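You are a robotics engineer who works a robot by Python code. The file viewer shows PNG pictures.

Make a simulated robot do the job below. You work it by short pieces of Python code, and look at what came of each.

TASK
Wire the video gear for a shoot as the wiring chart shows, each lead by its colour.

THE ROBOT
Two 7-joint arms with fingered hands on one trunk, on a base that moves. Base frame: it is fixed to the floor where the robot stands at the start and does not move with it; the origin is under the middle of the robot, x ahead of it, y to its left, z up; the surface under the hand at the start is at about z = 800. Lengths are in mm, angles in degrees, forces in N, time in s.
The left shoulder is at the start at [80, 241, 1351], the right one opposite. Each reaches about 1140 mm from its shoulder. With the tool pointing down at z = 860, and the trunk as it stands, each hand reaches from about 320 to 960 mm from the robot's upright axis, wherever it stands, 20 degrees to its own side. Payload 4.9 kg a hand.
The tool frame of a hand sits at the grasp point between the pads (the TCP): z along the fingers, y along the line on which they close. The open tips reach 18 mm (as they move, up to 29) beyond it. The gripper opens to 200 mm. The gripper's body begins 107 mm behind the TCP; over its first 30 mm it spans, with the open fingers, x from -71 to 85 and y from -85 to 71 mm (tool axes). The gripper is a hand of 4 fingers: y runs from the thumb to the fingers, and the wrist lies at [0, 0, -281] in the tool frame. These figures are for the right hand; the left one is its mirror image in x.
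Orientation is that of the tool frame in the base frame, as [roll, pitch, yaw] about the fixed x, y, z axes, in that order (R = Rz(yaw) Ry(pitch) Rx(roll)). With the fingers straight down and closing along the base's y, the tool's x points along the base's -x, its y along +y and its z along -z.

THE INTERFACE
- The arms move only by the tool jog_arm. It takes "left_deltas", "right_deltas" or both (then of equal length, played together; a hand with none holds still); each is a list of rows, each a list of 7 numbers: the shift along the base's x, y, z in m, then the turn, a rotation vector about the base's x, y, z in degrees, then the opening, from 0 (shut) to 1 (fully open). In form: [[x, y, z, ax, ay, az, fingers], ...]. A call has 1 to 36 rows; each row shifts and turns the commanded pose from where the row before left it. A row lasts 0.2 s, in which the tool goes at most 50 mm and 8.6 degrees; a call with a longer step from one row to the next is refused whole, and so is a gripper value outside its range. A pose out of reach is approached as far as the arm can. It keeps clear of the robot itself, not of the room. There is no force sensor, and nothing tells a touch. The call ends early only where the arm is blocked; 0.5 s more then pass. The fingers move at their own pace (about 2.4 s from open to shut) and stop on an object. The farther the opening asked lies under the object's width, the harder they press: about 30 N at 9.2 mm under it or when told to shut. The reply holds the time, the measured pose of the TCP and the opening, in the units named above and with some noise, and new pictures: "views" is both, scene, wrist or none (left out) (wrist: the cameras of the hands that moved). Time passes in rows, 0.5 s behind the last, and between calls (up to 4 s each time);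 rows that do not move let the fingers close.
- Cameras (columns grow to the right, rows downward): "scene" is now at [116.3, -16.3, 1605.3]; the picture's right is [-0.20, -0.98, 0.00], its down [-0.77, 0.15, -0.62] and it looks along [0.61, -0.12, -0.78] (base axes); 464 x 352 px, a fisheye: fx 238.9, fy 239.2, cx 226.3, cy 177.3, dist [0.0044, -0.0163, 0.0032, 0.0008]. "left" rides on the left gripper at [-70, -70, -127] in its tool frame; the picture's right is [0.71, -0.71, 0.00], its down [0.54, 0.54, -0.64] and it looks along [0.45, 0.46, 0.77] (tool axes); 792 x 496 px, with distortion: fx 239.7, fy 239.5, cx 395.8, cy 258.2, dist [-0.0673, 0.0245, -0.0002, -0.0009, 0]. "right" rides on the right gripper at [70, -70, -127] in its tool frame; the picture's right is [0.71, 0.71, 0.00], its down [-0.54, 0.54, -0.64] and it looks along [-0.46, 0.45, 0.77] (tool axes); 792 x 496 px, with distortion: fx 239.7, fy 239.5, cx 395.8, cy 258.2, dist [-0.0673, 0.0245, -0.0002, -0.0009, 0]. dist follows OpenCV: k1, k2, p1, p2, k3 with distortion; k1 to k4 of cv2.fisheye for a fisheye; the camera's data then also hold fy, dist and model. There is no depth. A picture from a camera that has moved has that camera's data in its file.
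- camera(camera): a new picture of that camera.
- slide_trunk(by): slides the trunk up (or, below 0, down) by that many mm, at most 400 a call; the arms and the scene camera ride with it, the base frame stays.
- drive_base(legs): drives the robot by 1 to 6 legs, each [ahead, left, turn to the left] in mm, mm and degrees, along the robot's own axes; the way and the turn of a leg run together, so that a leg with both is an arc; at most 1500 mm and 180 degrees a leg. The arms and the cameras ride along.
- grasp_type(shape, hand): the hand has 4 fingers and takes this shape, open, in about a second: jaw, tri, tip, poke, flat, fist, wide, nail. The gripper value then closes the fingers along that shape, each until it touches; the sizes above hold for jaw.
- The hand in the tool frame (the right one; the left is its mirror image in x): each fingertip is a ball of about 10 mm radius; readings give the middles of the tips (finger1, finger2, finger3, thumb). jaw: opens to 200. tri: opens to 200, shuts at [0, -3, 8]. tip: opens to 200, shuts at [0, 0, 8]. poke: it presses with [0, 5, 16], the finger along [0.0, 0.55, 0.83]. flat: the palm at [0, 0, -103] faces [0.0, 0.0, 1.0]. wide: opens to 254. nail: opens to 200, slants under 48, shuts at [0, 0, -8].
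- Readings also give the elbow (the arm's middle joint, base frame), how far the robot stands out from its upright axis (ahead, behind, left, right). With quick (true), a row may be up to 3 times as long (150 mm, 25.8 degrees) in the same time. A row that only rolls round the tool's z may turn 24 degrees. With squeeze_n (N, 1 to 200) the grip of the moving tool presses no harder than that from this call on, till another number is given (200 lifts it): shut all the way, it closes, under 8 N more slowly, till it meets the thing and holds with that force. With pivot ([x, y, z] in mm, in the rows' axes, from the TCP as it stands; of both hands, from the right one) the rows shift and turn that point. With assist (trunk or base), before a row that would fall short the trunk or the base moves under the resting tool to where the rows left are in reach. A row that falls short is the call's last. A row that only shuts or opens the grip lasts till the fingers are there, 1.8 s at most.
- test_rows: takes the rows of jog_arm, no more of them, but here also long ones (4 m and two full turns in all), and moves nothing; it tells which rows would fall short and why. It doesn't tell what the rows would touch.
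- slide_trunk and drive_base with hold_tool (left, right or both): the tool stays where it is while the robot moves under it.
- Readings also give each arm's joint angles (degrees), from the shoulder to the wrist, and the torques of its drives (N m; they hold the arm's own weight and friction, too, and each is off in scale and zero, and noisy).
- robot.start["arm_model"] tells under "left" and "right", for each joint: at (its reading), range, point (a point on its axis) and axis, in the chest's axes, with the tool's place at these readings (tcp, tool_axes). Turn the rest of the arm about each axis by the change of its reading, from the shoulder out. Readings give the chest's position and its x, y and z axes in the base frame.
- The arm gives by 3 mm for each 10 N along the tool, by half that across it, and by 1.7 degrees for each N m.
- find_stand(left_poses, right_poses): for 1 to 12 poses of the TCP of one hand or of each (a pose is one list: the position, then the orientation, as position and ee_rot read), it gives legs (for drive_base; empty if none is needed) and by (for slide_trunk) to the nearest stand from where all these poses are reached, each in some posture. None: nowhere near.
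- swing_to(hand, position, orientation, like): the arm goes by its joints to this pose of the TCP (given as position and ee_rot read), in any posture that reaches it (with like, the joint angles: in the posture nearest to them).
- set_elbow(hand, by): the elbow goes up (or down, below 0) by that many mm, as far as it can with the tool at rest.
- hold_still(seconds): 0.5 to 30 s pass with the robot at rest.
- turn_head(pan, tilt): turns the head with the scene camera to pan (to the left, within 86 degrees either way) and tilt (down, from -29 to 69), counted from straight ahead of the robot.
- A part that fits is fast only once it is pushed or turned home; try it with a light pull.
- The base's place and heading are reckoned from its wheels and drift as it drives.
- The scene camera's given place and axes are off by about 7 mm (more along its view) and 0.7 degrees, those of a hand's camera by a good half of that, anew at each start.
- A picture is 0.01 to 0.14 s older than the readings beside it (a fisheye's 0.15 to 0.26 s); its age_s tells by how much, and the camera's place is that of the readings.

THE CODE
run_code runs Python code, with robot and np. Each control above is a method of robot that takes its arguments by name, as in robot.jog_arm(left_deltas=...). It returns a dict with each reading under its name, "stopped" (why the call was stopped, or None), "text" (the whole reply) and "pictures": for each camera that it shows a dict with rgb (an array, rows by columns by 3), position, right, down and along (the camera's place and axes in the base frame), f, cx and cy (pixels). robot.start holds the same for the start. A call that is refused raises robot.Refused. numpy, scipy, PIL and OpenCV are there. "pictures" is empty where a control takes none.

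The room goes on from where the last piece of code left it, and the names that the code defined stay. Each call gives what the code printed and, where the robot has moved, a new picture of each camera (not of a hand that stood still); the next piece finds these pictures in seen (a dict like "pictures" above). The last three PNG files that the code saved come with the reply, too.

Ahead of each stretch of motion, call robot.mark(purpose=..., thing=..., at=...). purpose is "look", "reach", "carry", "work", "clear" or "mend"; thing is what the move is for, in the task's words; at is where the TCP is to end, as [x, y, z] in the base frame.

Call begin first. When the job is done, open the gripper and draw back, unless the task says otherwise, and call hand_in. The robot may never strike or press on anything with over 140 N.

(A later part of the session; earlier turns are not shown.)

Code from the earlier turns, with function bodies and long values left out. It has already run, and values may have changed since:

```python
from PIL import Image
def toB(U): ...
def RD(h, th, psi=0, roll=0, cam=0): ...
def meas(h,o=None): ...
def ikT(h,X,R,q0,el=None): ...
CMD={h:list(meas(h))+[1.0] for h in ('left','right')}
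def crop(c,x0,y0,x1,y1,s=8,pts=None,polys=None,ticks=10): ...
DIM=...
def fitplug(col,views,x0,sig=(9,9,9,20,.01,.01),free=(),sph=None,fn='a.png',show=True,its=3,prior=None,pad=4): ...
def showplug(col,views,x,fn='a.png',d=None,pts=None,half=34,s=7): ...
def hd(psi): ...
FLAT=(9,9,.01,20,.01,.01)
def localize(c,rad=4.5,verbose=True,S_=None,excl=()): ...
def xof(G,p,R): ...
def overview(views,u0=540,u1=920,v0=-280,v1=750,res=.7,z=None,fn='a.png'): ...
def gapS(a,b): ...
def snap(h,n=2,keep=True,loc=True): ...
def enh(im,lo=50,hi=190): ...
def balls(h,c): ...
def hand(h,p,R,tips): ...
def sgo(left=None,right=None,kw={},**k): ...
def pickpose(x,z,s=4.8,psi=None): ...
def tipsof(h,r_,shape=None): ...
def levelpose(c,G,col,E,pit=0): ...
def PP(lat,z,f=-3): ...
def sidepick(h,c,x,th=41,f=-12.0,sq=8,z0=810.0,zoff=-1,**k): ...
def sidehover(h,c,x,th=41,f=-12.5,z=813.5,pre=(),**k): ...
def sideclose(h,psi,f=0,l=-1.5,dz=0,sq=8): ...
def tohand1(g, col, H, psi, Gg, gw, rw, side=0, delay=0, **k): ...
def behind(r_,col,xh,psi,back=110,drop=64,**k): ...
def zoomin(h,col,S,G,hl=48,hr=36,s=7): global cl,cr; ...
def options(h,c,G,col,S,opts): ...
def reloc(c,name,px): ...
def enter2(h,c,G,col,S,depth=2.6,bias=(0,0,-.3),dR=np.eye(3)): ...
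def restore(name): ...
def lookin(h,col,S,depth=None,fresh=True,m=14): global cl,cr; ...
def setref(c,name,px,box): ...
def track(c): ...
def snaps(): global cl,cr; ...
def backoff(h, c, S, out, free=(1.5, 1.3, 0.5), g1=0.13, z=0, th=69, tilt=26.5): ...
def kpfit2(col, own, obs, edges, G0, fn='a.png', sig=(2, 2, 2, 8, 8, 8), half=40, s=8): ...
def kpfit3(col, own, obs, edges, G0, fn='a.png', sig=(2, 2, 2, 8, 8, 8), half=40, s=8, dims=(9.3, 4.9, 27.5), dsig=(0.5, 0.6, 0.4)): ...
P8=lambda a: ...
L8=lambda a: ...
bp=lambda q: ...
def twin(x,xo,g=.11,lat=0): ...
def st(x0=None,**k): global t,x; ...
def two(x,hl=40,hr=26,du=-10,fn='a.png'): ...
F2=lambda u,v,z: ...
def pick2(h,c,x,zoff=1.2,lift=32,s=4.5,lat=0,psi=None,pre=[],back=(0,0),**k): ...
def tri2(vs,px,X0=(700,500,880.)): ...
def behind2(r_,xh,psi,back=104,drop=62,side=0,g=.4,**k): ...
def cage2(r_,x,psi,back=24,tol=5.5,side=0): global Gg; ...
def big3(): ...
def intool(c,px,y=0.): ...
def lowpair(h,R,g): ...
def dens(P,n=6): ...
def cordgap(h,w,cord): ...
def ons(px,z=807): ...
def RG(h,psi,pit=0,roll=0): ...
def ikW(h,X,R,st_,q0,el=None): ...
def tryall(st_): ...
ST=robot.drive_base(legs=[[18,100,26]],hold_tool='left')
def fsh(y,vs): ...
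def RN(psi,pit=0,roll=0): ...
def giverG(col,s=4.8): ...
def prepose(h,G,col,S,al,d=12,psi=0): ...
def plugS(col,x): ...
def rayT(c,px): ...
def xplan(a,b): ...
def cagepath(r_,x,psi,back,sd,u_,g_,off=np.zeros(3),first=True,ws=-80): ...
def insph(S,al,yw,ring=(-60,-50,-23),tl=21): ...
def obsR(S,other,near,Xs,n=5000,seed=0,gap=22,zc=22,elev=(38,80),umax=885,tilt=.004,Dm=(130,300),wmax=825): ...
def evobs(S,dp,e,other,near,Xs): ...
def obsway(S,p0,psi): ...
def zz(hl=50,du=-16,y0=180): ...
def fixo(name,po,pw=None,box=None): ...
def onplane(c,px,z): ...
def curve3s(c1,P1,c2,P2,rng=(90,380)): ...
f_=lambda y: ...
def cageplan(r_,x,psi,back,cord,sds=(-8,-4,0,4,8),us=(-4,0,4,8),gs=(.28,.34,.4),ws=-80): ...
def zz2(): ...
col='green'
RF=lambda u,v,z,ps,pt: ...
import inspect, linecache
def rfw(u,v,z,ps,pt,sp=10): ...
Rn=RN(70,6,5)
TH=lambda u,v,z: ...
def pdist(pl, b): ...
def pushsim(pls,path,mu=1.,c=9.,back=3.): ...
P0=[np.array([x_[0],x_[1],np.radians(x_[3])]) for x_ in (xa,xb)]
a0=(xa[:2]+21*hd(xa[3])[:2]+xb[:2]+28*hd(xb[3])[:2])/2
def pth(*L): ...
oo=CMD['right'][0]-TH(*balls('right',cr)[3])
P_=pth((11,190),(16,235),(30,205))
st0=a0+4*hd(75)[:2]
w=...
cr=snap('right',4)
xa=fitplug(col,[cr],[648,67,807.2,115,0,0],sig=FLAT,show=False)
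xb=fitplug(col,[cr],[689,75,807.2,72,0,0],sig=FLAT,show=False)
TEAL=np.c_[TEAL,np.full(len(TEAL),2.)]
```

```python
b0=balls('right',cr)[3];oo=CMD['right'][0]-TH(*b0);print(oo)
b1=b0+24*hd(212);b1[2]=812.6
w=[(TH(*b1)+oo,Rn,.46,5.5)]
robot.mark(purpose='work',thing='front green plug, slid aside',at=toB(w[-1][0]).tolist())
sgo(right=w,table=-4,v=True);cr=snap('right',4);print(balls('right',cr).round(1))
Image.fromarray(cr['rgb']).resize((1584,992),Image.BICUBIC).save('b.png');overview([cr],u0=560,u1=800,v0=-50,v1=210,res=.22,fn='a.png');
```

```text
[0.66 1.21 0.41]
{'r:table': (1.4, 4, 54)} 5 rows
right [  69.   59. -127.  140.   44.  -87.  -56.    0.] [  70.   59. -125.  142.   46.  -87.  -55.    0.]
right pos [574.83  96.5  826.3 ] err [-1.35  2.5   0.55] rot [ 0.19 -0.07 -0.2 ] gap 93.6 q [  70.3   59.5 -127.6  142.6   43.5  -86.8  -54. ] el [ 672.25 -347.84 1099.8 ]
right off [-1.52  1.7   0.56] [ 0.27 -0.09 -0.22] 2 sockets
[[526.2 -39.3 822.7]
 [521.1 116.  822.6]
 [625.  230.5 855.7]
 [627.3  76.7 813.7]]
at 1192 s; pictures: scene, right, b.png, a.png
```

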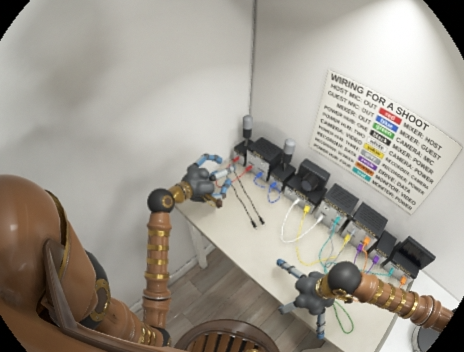

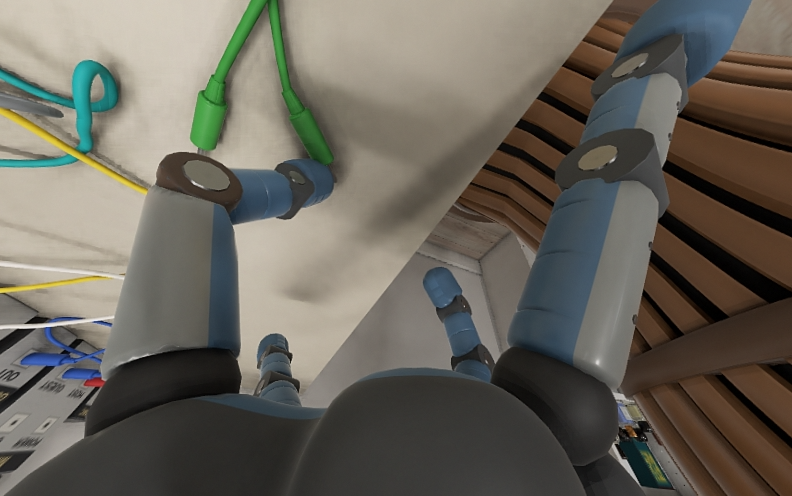

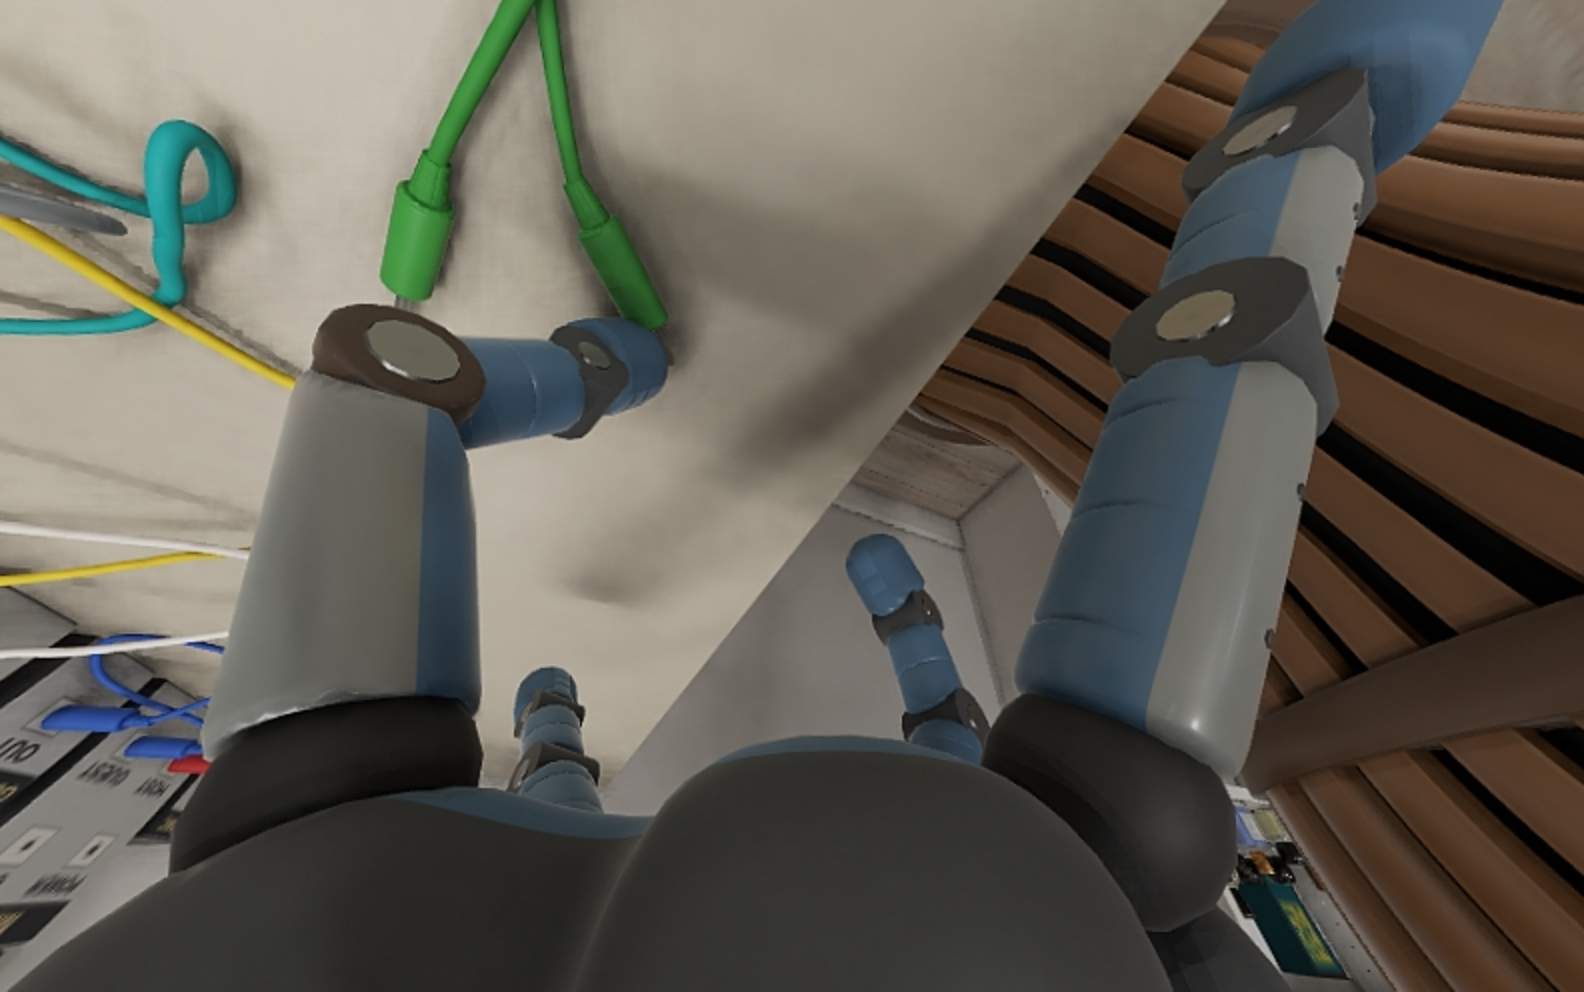

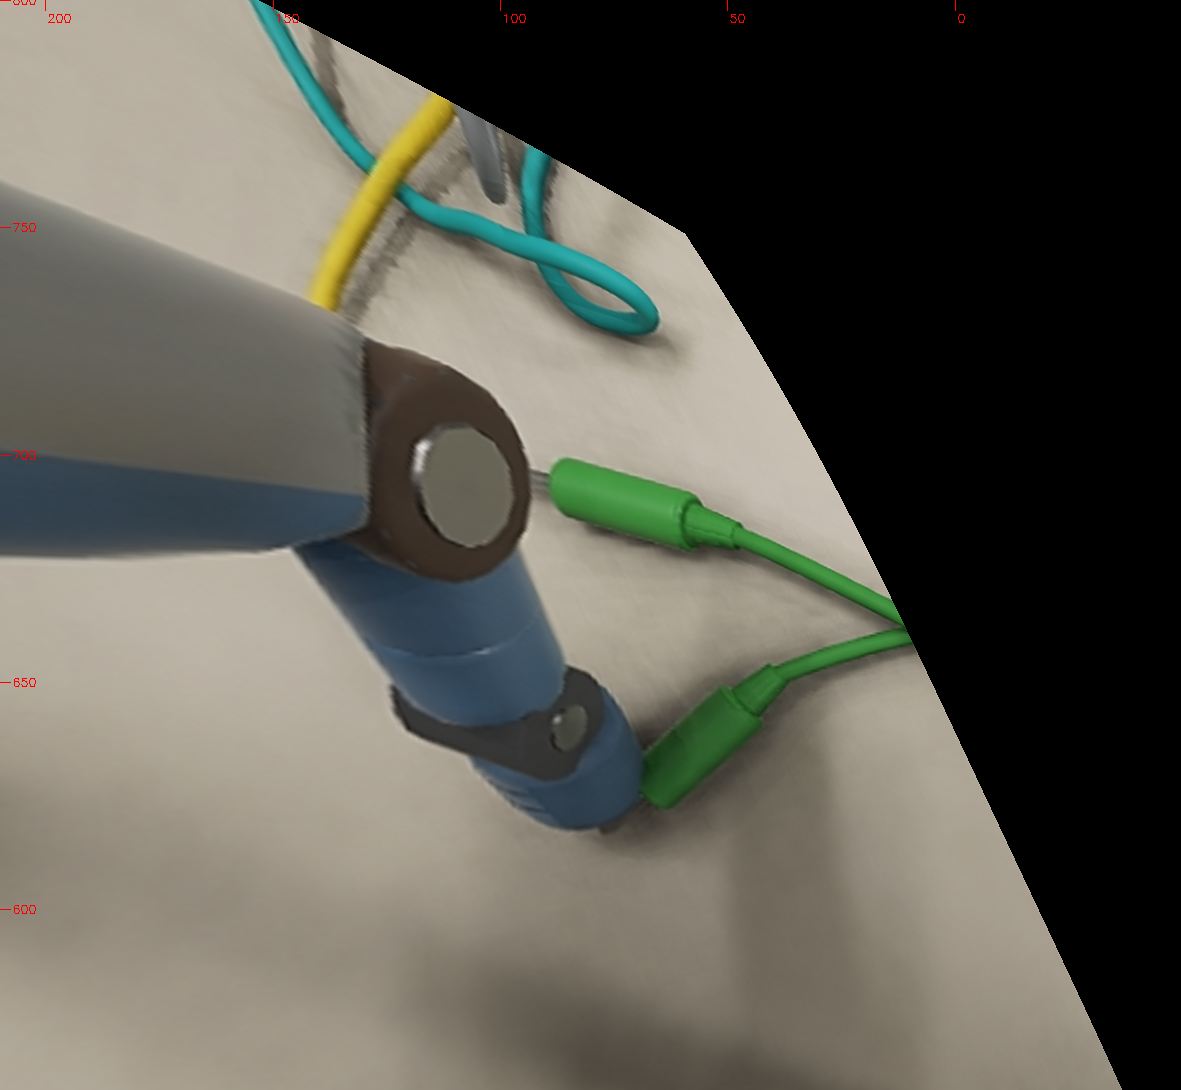

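```python
xa=fitplug(col,[cr],[635,54,807.2,133,0,0],sig=FLAT,show=False);xb=fitplug(col,[cr],[689,72,807.2,74,0,0],sig=FLAT,show=False);print(xa,xb)
ph,Rh=pickpose(xa,842,6.,xa[3]-5);p0,R0,_=CMD['right']
for ps in (126,130,134,140):
    pk,Rk=pickpose(xa,801.7,6.,ps);A_=hand('right',pk,Rk,tipsof('right',21));print(ps,gapS(A_,plugS(col,xb)),A_[[0,5,18,36,54],:3].round().tolist())
robot.mark(purpose='reach',thing='front green plug',at=toB(ph).tolist())
sgo(right=[(p0+[2,3,20],R0,.46,8),(ph+[-25,18,25],RN(100,3,2),.3,16,8),(ph+[1.5,-1,1],Rh,.11,12,8)],v=True);cr=snap('right',4)
xa=fitplug(col,[cr],xa,sig=FLAT,fn='a.png');print(xa,balls('right',cr).round())
Image.fromarray(cr['rgb']).resize((1584,992),Image.BICUBIC).save('b.png');cs=snap('scene',8);Image.fromarray(enh(crop(cs,275,230,385,340,9),60,240)).save('c.png')
```

```text
[635.31  55.38 807.2  132.06  -0.    -0.  ] [687.72  70.24 807.2   74.02  -0.    -0.  ]
126 (np.float64(9.6), 59, 6) [[715.0, -56.0, 813.0], [710.0, -49.0, 836.0], [613.0, 49.0, 810.0], [545.0, 179.0, 813.0], [647.0, 74.0, 810.0]]
130 (np.float64(12.1), 59, 6) [[723.0, -50.0, 813.0], [717.0, -43.0, 836.0], [614.0, 48.0, 810.0], [537.0, 172.0, 813.0], [646.0, 75.0, 810.0]]
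134 (np.float64(14.7), 59, 6) [[731.0, -43.0, 813.0], [725.0, -37.0, 836.0], [615.0, 47.0, 810.0], [529.0, 166.0, 813.0], [645.0, 76.0, 810.0]]
140 (np.float64(19.0), 59, 6) [[741.0, -32.0, 813.0], [734.0, -26.0, 836.0], [617.0, 45.0, 810.0], [519.0, 154.0, 813.0], [644.0, 77.0, 810.0]]
{'r:table': (8.0, 0, 54)} 11 rows
right [  70.   58. -126.  140.   45.  -97. -118.    0.] [  72.   59. -118.  143.   52.  -88.  -55.    0.]
right pos [629.04  60.65 842.5 ] err [-2.51  0.44 -0.5 ] rot [-0.16  0.38 -0.26] gap 22.3 q [  58.8   77.5 -125.4  140.7   54.4  -79.1 -102.3] el [ 763.84 -319.01 1227.8 ]
no sockets
right off [-3.33  0.26 -1.88] [-0.16  0.36 -0.19] 0 sockets
[637.41  56.72 807.2  127.4   -0.    -0.  ] [[714. -54. 851.]
 [618.  53. 854.]
 [543. 174. 852.]
 [642.  71. 853.]]
at 1194 s; pictures: scene, right, a.png, b.png, c.png
```

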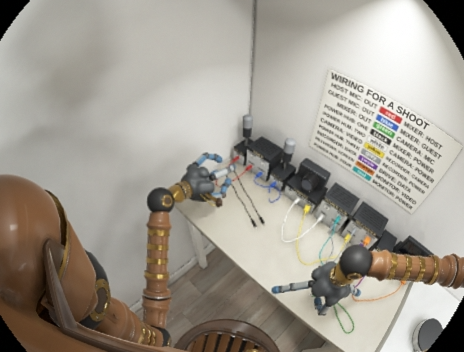

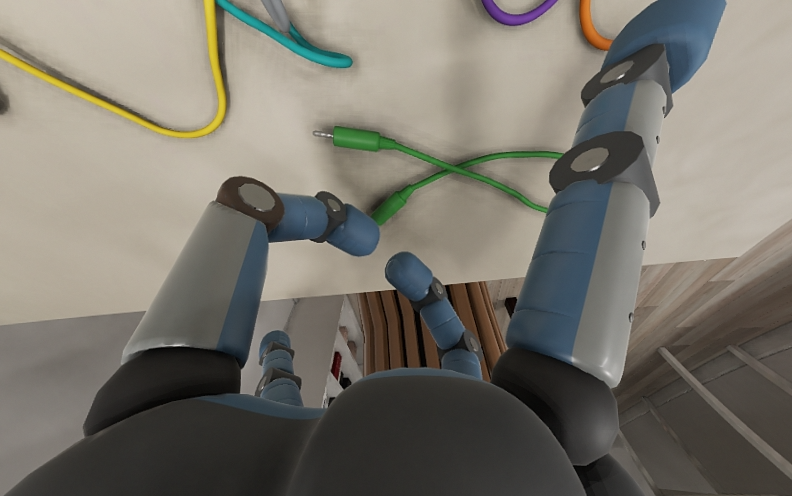

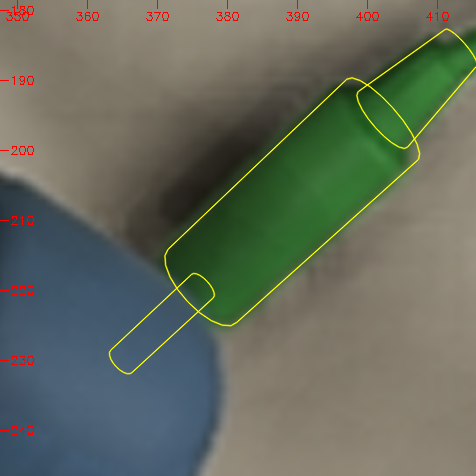

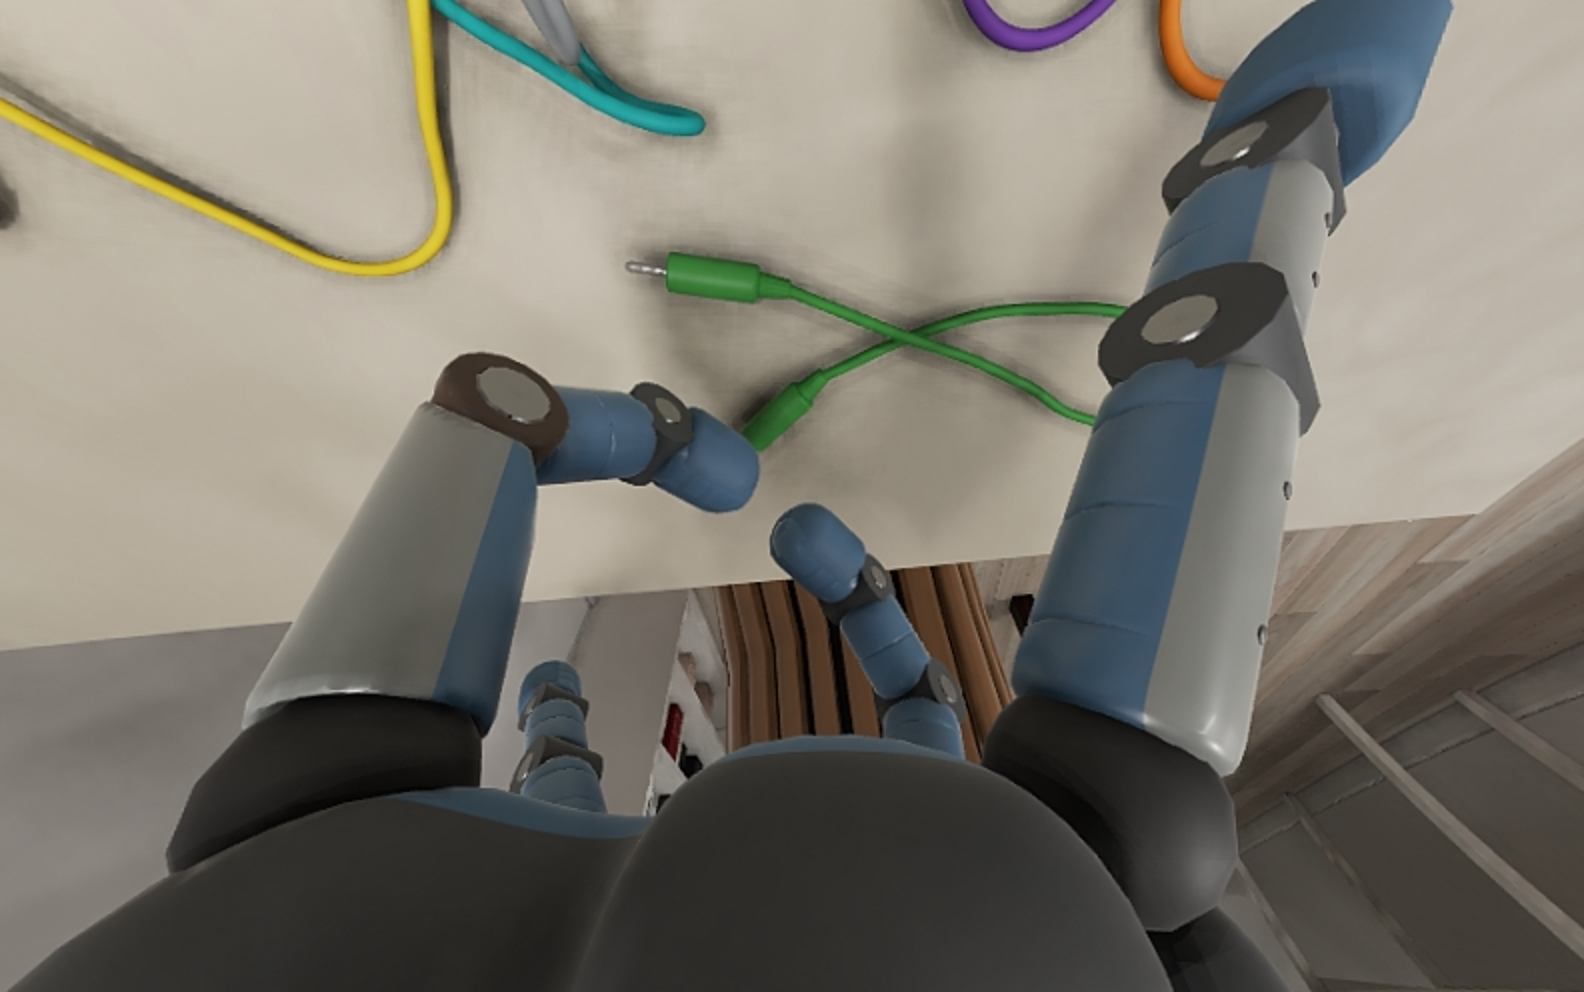

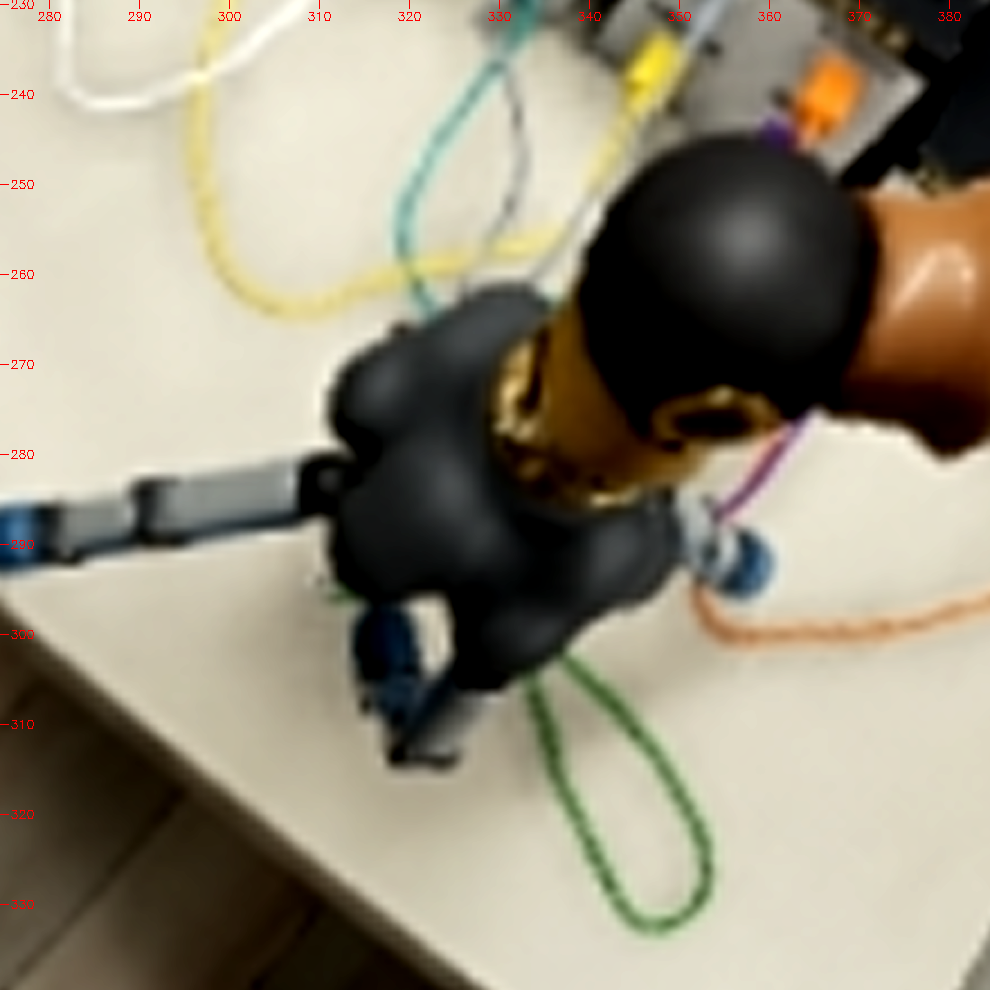

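```python
cr=snap('right',8);print(meas('right')[0]-CMD['right'][0])
print('orange',[onplane(cr,px,804).round().tolist() for px in ((585,5),(586,25),(593,39),(608,44))],'purple',[onplane(cr,px,z_).round().tolist() for px in ((515,20),(550,3)) for z_ in (804,830)])
print(fitplug(col,[cr],xb,sig=FLAT,show=False),fitplug(col,[cr],xb,sig=(9,9,9,20,.01,.01),fn='b.png'))
xa=fitplug(col,[cr],xa,sig=FLAT,fn='a.png');print(xa,fitplug(col,[cr],xa,sig=(9,9,9,20,.01,.01),show=False))
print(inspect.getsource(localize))
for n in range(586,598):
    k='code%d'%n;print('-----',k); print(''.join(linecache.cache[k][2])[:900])
```

```text
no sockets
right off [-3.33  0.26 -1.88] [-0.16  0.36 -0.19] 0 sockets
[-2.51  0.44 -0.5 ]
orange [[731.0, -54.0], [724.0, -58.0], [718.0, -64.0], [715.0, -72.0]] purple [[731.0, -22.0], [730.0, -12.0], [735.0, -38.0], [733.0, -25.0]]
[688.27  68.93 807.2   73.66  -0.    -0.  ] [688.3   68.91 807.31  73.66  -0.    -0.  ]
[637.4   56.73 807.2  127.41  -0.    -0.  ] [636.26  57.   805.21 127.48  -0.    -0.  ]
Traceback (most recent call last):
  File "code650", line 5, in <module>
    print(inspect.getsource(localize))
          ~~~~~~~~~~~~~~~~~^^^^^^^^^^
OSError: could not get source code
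at 1194 s; pictures: b.png, a.png
```

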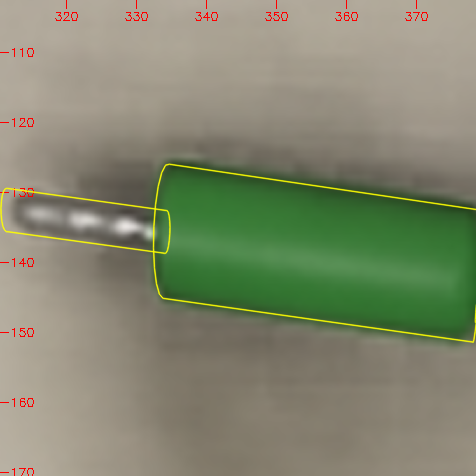

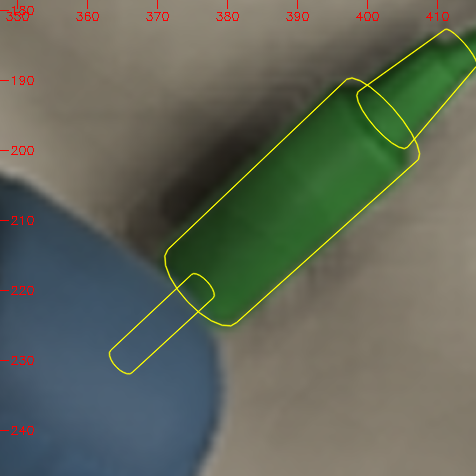

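```python
xb=fitplug(col,[cr],xb,sig=FLAT,show=False);pk,Rk=pickpose(xa,801.7,6.,122);A_=hand('right',pk,Rk,tipsof('right',21));print(gapS(A_,plugS(col,xb)),A_[0].round())
gp=pick2('right',cr,xa,zoff=-.3,s=6.,psi=122,lift=45)
cr=snap('right',3);Gg=(np.array([6.5,0,-5.]),giverG(col)[1]);showplug(col,[cr],xof(Gg,*cr['tcp']),fn='a.png',half=45,s=8)
Image.fromarray(cr['rgb']).resize((1584,992),Image.BICUBIC).save('b.png');cs=snap('scene',8);Image.fromarray(enh(crop(cs,275,230,385,340,9),60,240)).save('c.png')
```

```text
(np.float64(6.5), 59, 6) [709. -60. 813.  10.]
{'r:table': (-1.7, 4, 18)} 5 rows
gap 7.8 [[121.9, 0.2, 3.3], [0.8, 12.6, -7.8], [-121.0, 0.4, 2.9], [0.3, -14.0, -8.3]]
no sockets
right off [-0.65  1.52  0.89] [0.33 0.28 0.04] 0 sockets
at 1199 s; pictures: scene, right, a.png, b.png, c.png
```

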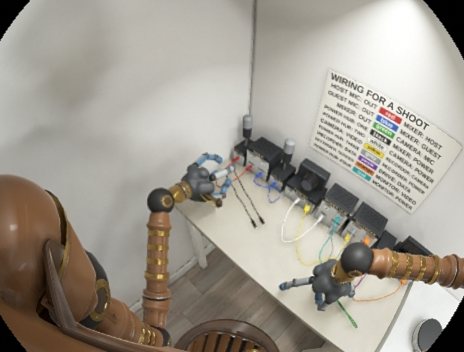

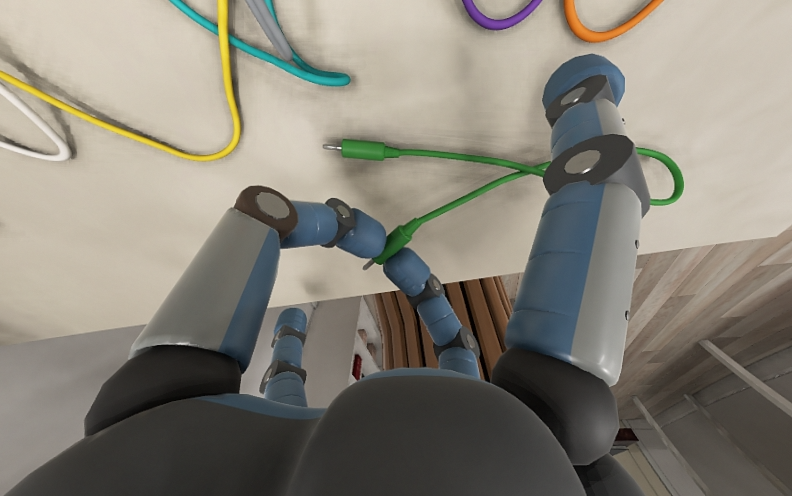

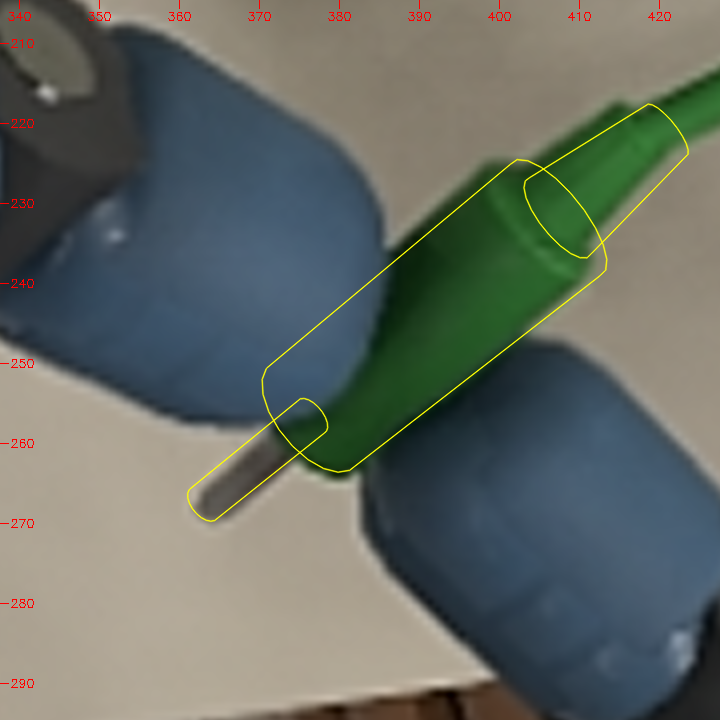

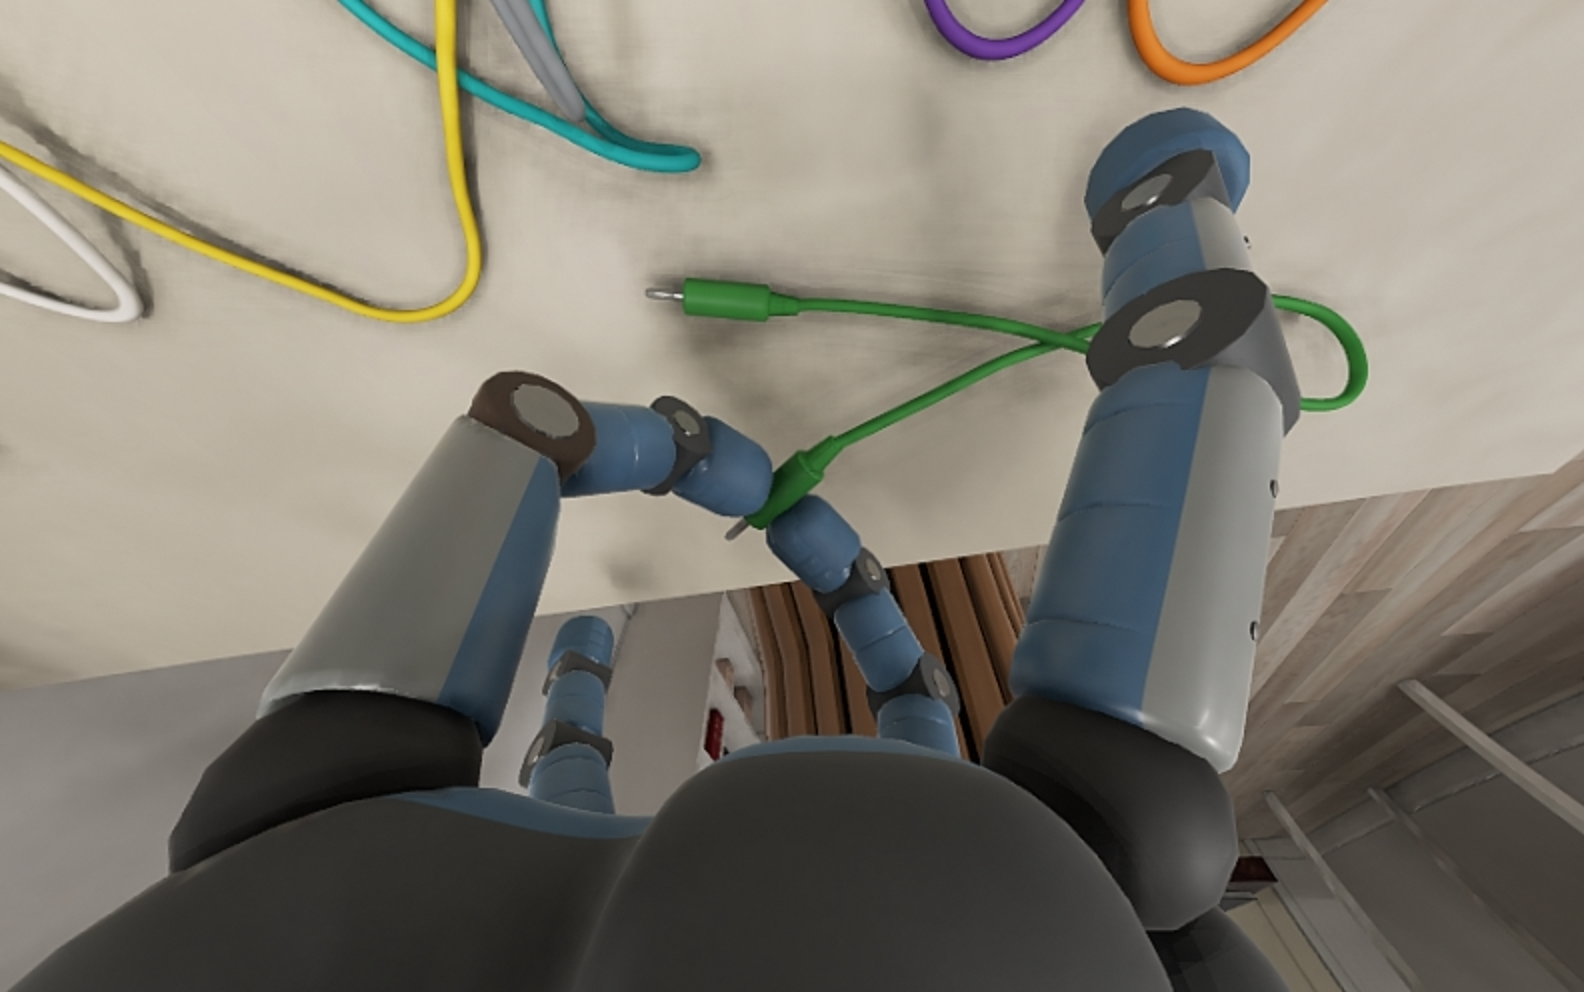

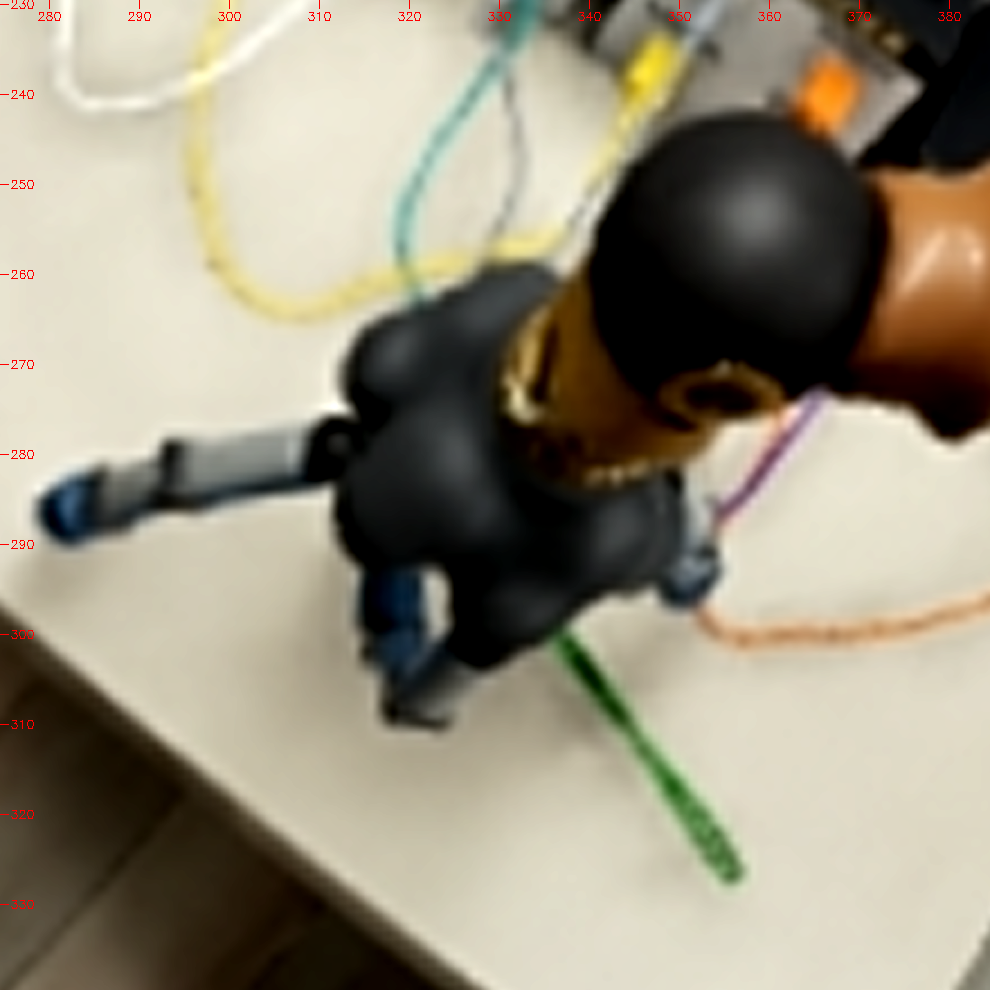

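```python
p0=CMD['right'][0]
wr=[((618,105,880),RN(116,8),0,14,6),((598,250,905),RN(102,14),0,20,6)]
wl=[((600,625,985),RD('left',75,5,0,90),.3,22,5),((500,632,982),RD('left',77,6,0,90),.3,22,5)]
robot.mark(purpose='carry',thing='green lead, towards the camera and mixer',at=toB(np.array([598,250,905.])).tolist())
sgo(right=wr,left=wl,kw=dict(squeeze_n=8),v=True);cr=snap('right',3);print(ST['right_finger_gap'])
Image.fromarray(cr['rgb']).resize((1584,992),Image.BICUBIC).save('b.png');cs=snap('scene',8);Image.fromarray(enh(crop(cs,230,200,385,340,7),60,240)).save('c.png');showplug(col,[cr],xof(Gg,*cr['tcp']),fn='a.png',half=45,s=8);
```

```text
{} 13 rows
left [ 17. -20.   1. 129.  46. -81. -17.   0.] [ 54. -11.   5. 134.  72. -60.   4.   0.]
right [  40.   76. -123.  135.   56.  -79.  -98.    0.] [  60.   77. -111.  142.   60.  -73.  -67.    0.]
left pos [501.21 635.84 981.5 ] err [ 1.21  3.84 -0.5 ] rot [-0.1   0.13 -0.13] gap 60.1 q [ 13.6 -24.4  30.5 134.   76.1 -65.3 -12.7] el [ 47.7  251.72 926.4 ]
right pos [597.39 252.76 904.  ] err [-0.61  2.76 -1.  ] rot [ 0.04  0.31 -0.03] gap 6.9 q [  43.8   64.1 -106.5  135.3   56.6  -83.9  -73.5] el [ 776.14 -197.21 1140.4 ]
no sockets
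right off [-1.63  1.97 -1.97] [ 0.06  0.29 -0.  ] 0 sockets
6.9
at 1203 s; pictures: scene, right, left, b.png, c.png, a.png
```

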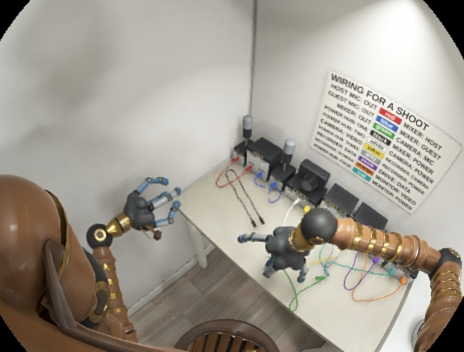

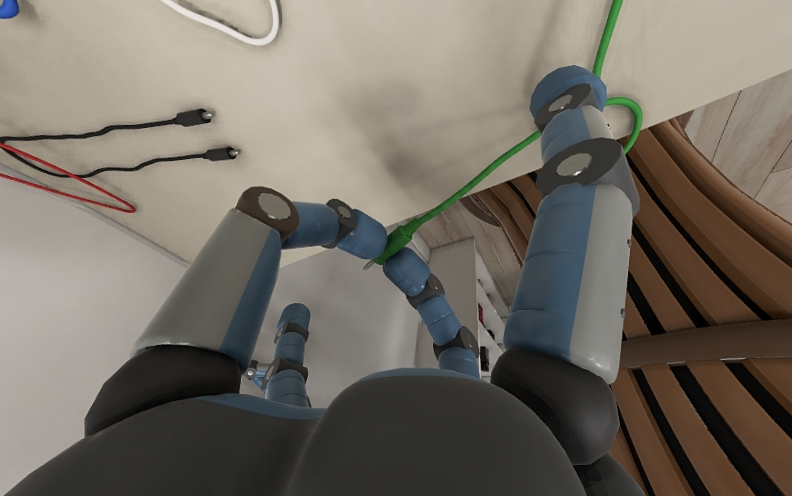

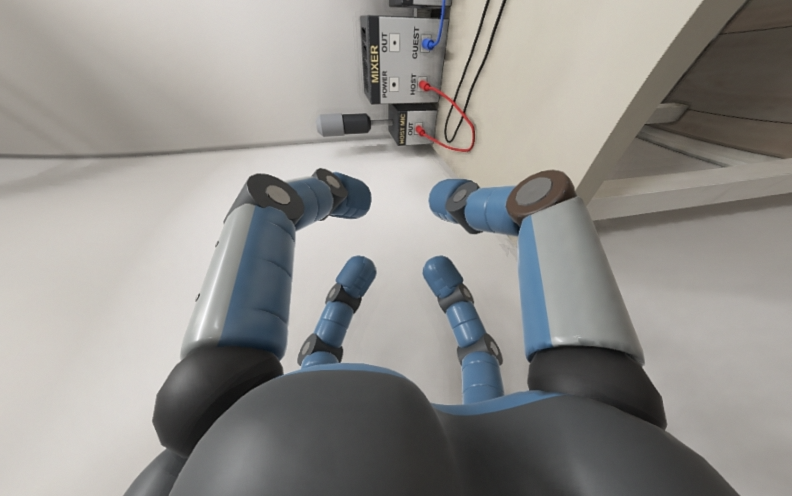

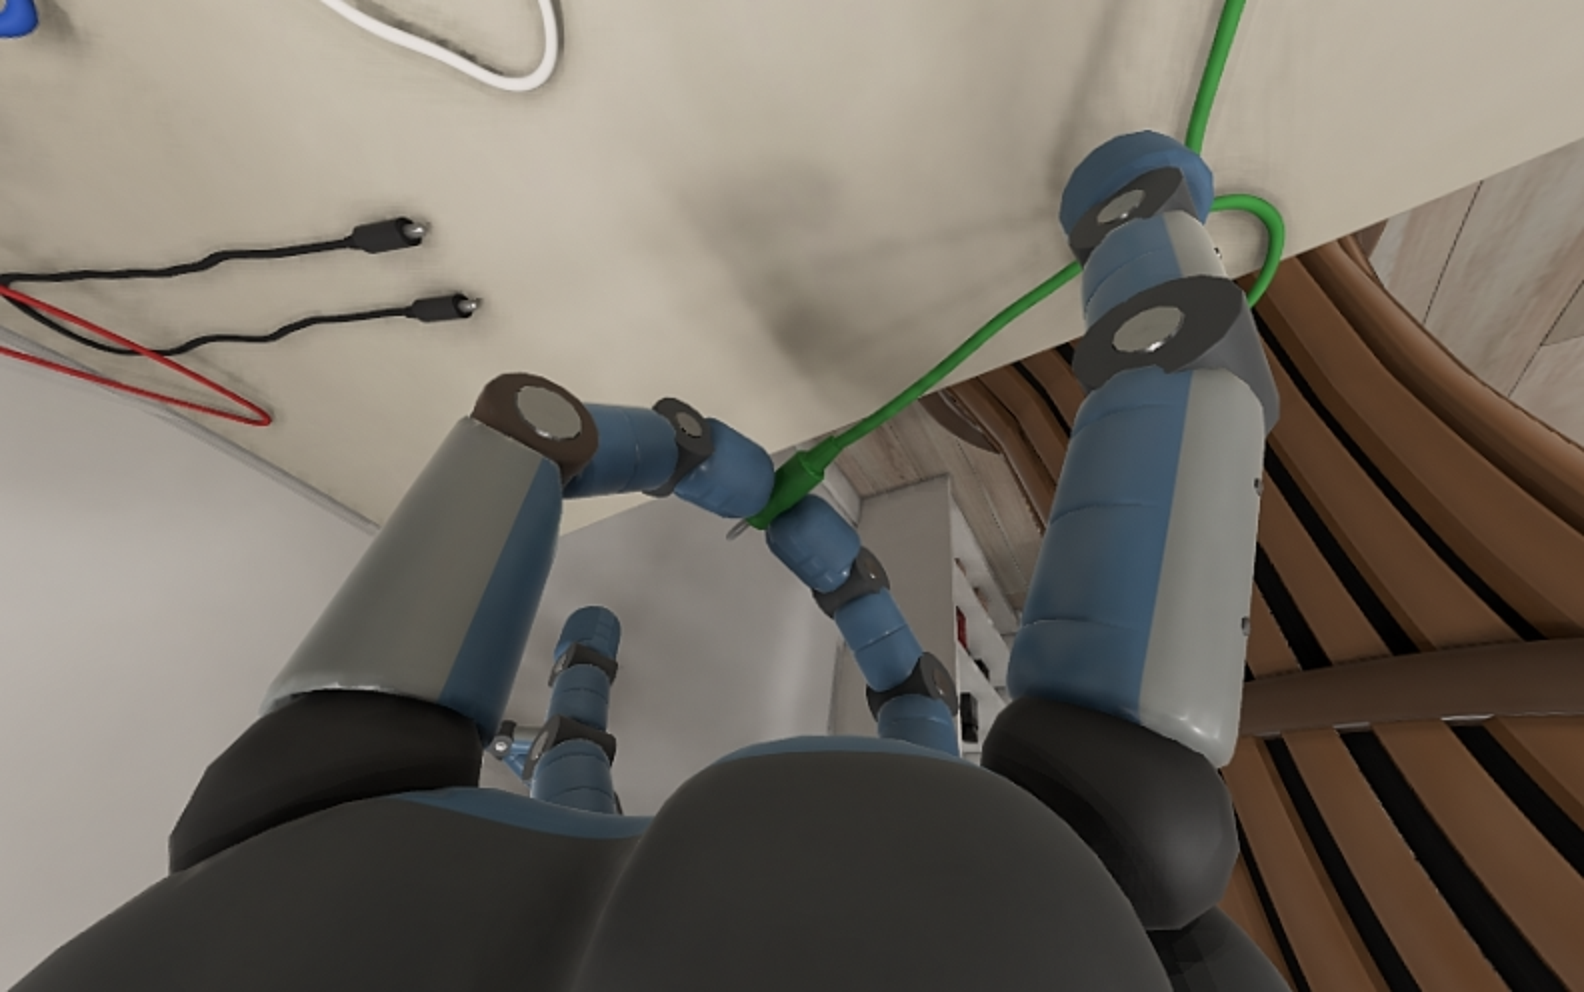

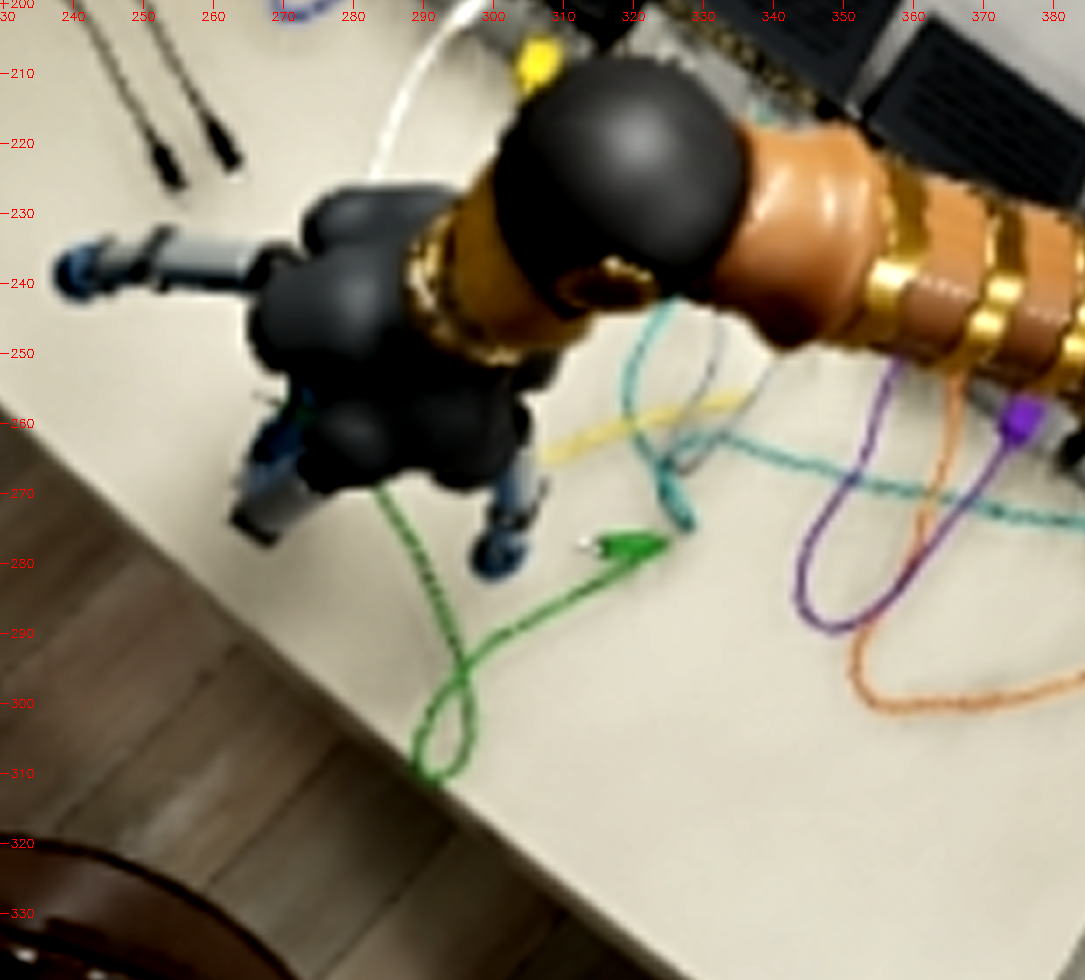

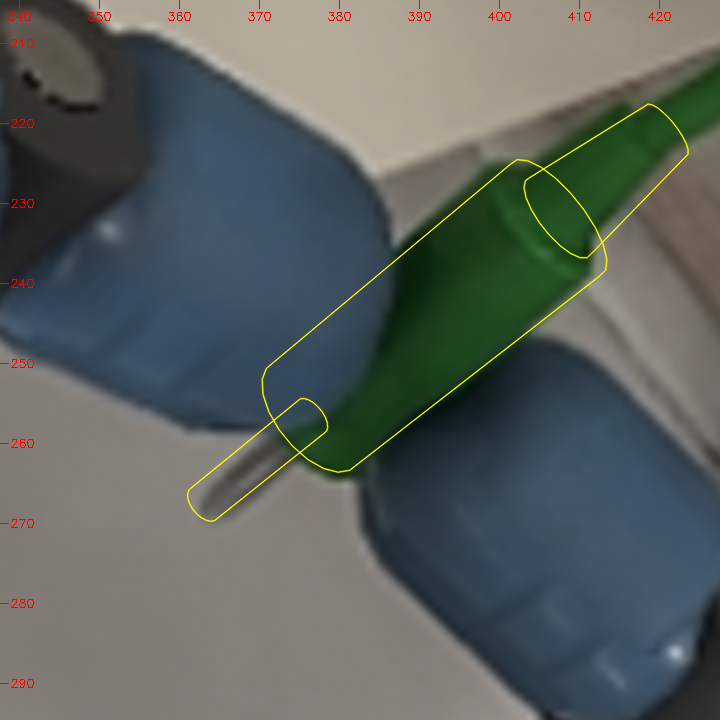

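```python
wr=[((606,430,915),RN(92,16),0,18,6)]
robot.mark(purpose='carry',thing='green lead, towards the camera and mixer',at=toB(np.array([606,430,915.])).tolist())
sgo(right=wr,kw=dict(squeeze_n=8),v=True);cr=snap('right',3);print(ST['right_finger_gap'])
Image.fromarray(cr['rgb']).resize((1584,992),Image.BICUBIC).save('b.png');cs=snap('scene',8);Image.fromarray(enh(crop(cs,200,180,355,320,7),60,240)).save('c.png');showplug(col,[cr],xof(Gg,*cr['tcp']),fn='a.png',half=45,s=8);
```

```text
{} 11 rows
right [  19.   62. -105.  114.   56.  -85.  -73.    0.] [ 42.  63. -93. 133.  57. -85. -64.   0.]
right pos [602.37 431.95 915.2 ] err [-3.63  1.95  0.2 ] rot [0.29 0.3  0.08] gap 6.9 q [ 19.3  61.4 -92.4 115.   55.5 -85.1 -63.1] el [ 771.3   -26.34 1133.3 ]
no sockets
right off [-3.95  1.22 -1.23] [ 0.32  0.27 -0.  ] 0 sockets
6.9
at 1206 s; pictures: scene, right, b.png, c.png, a.png
```

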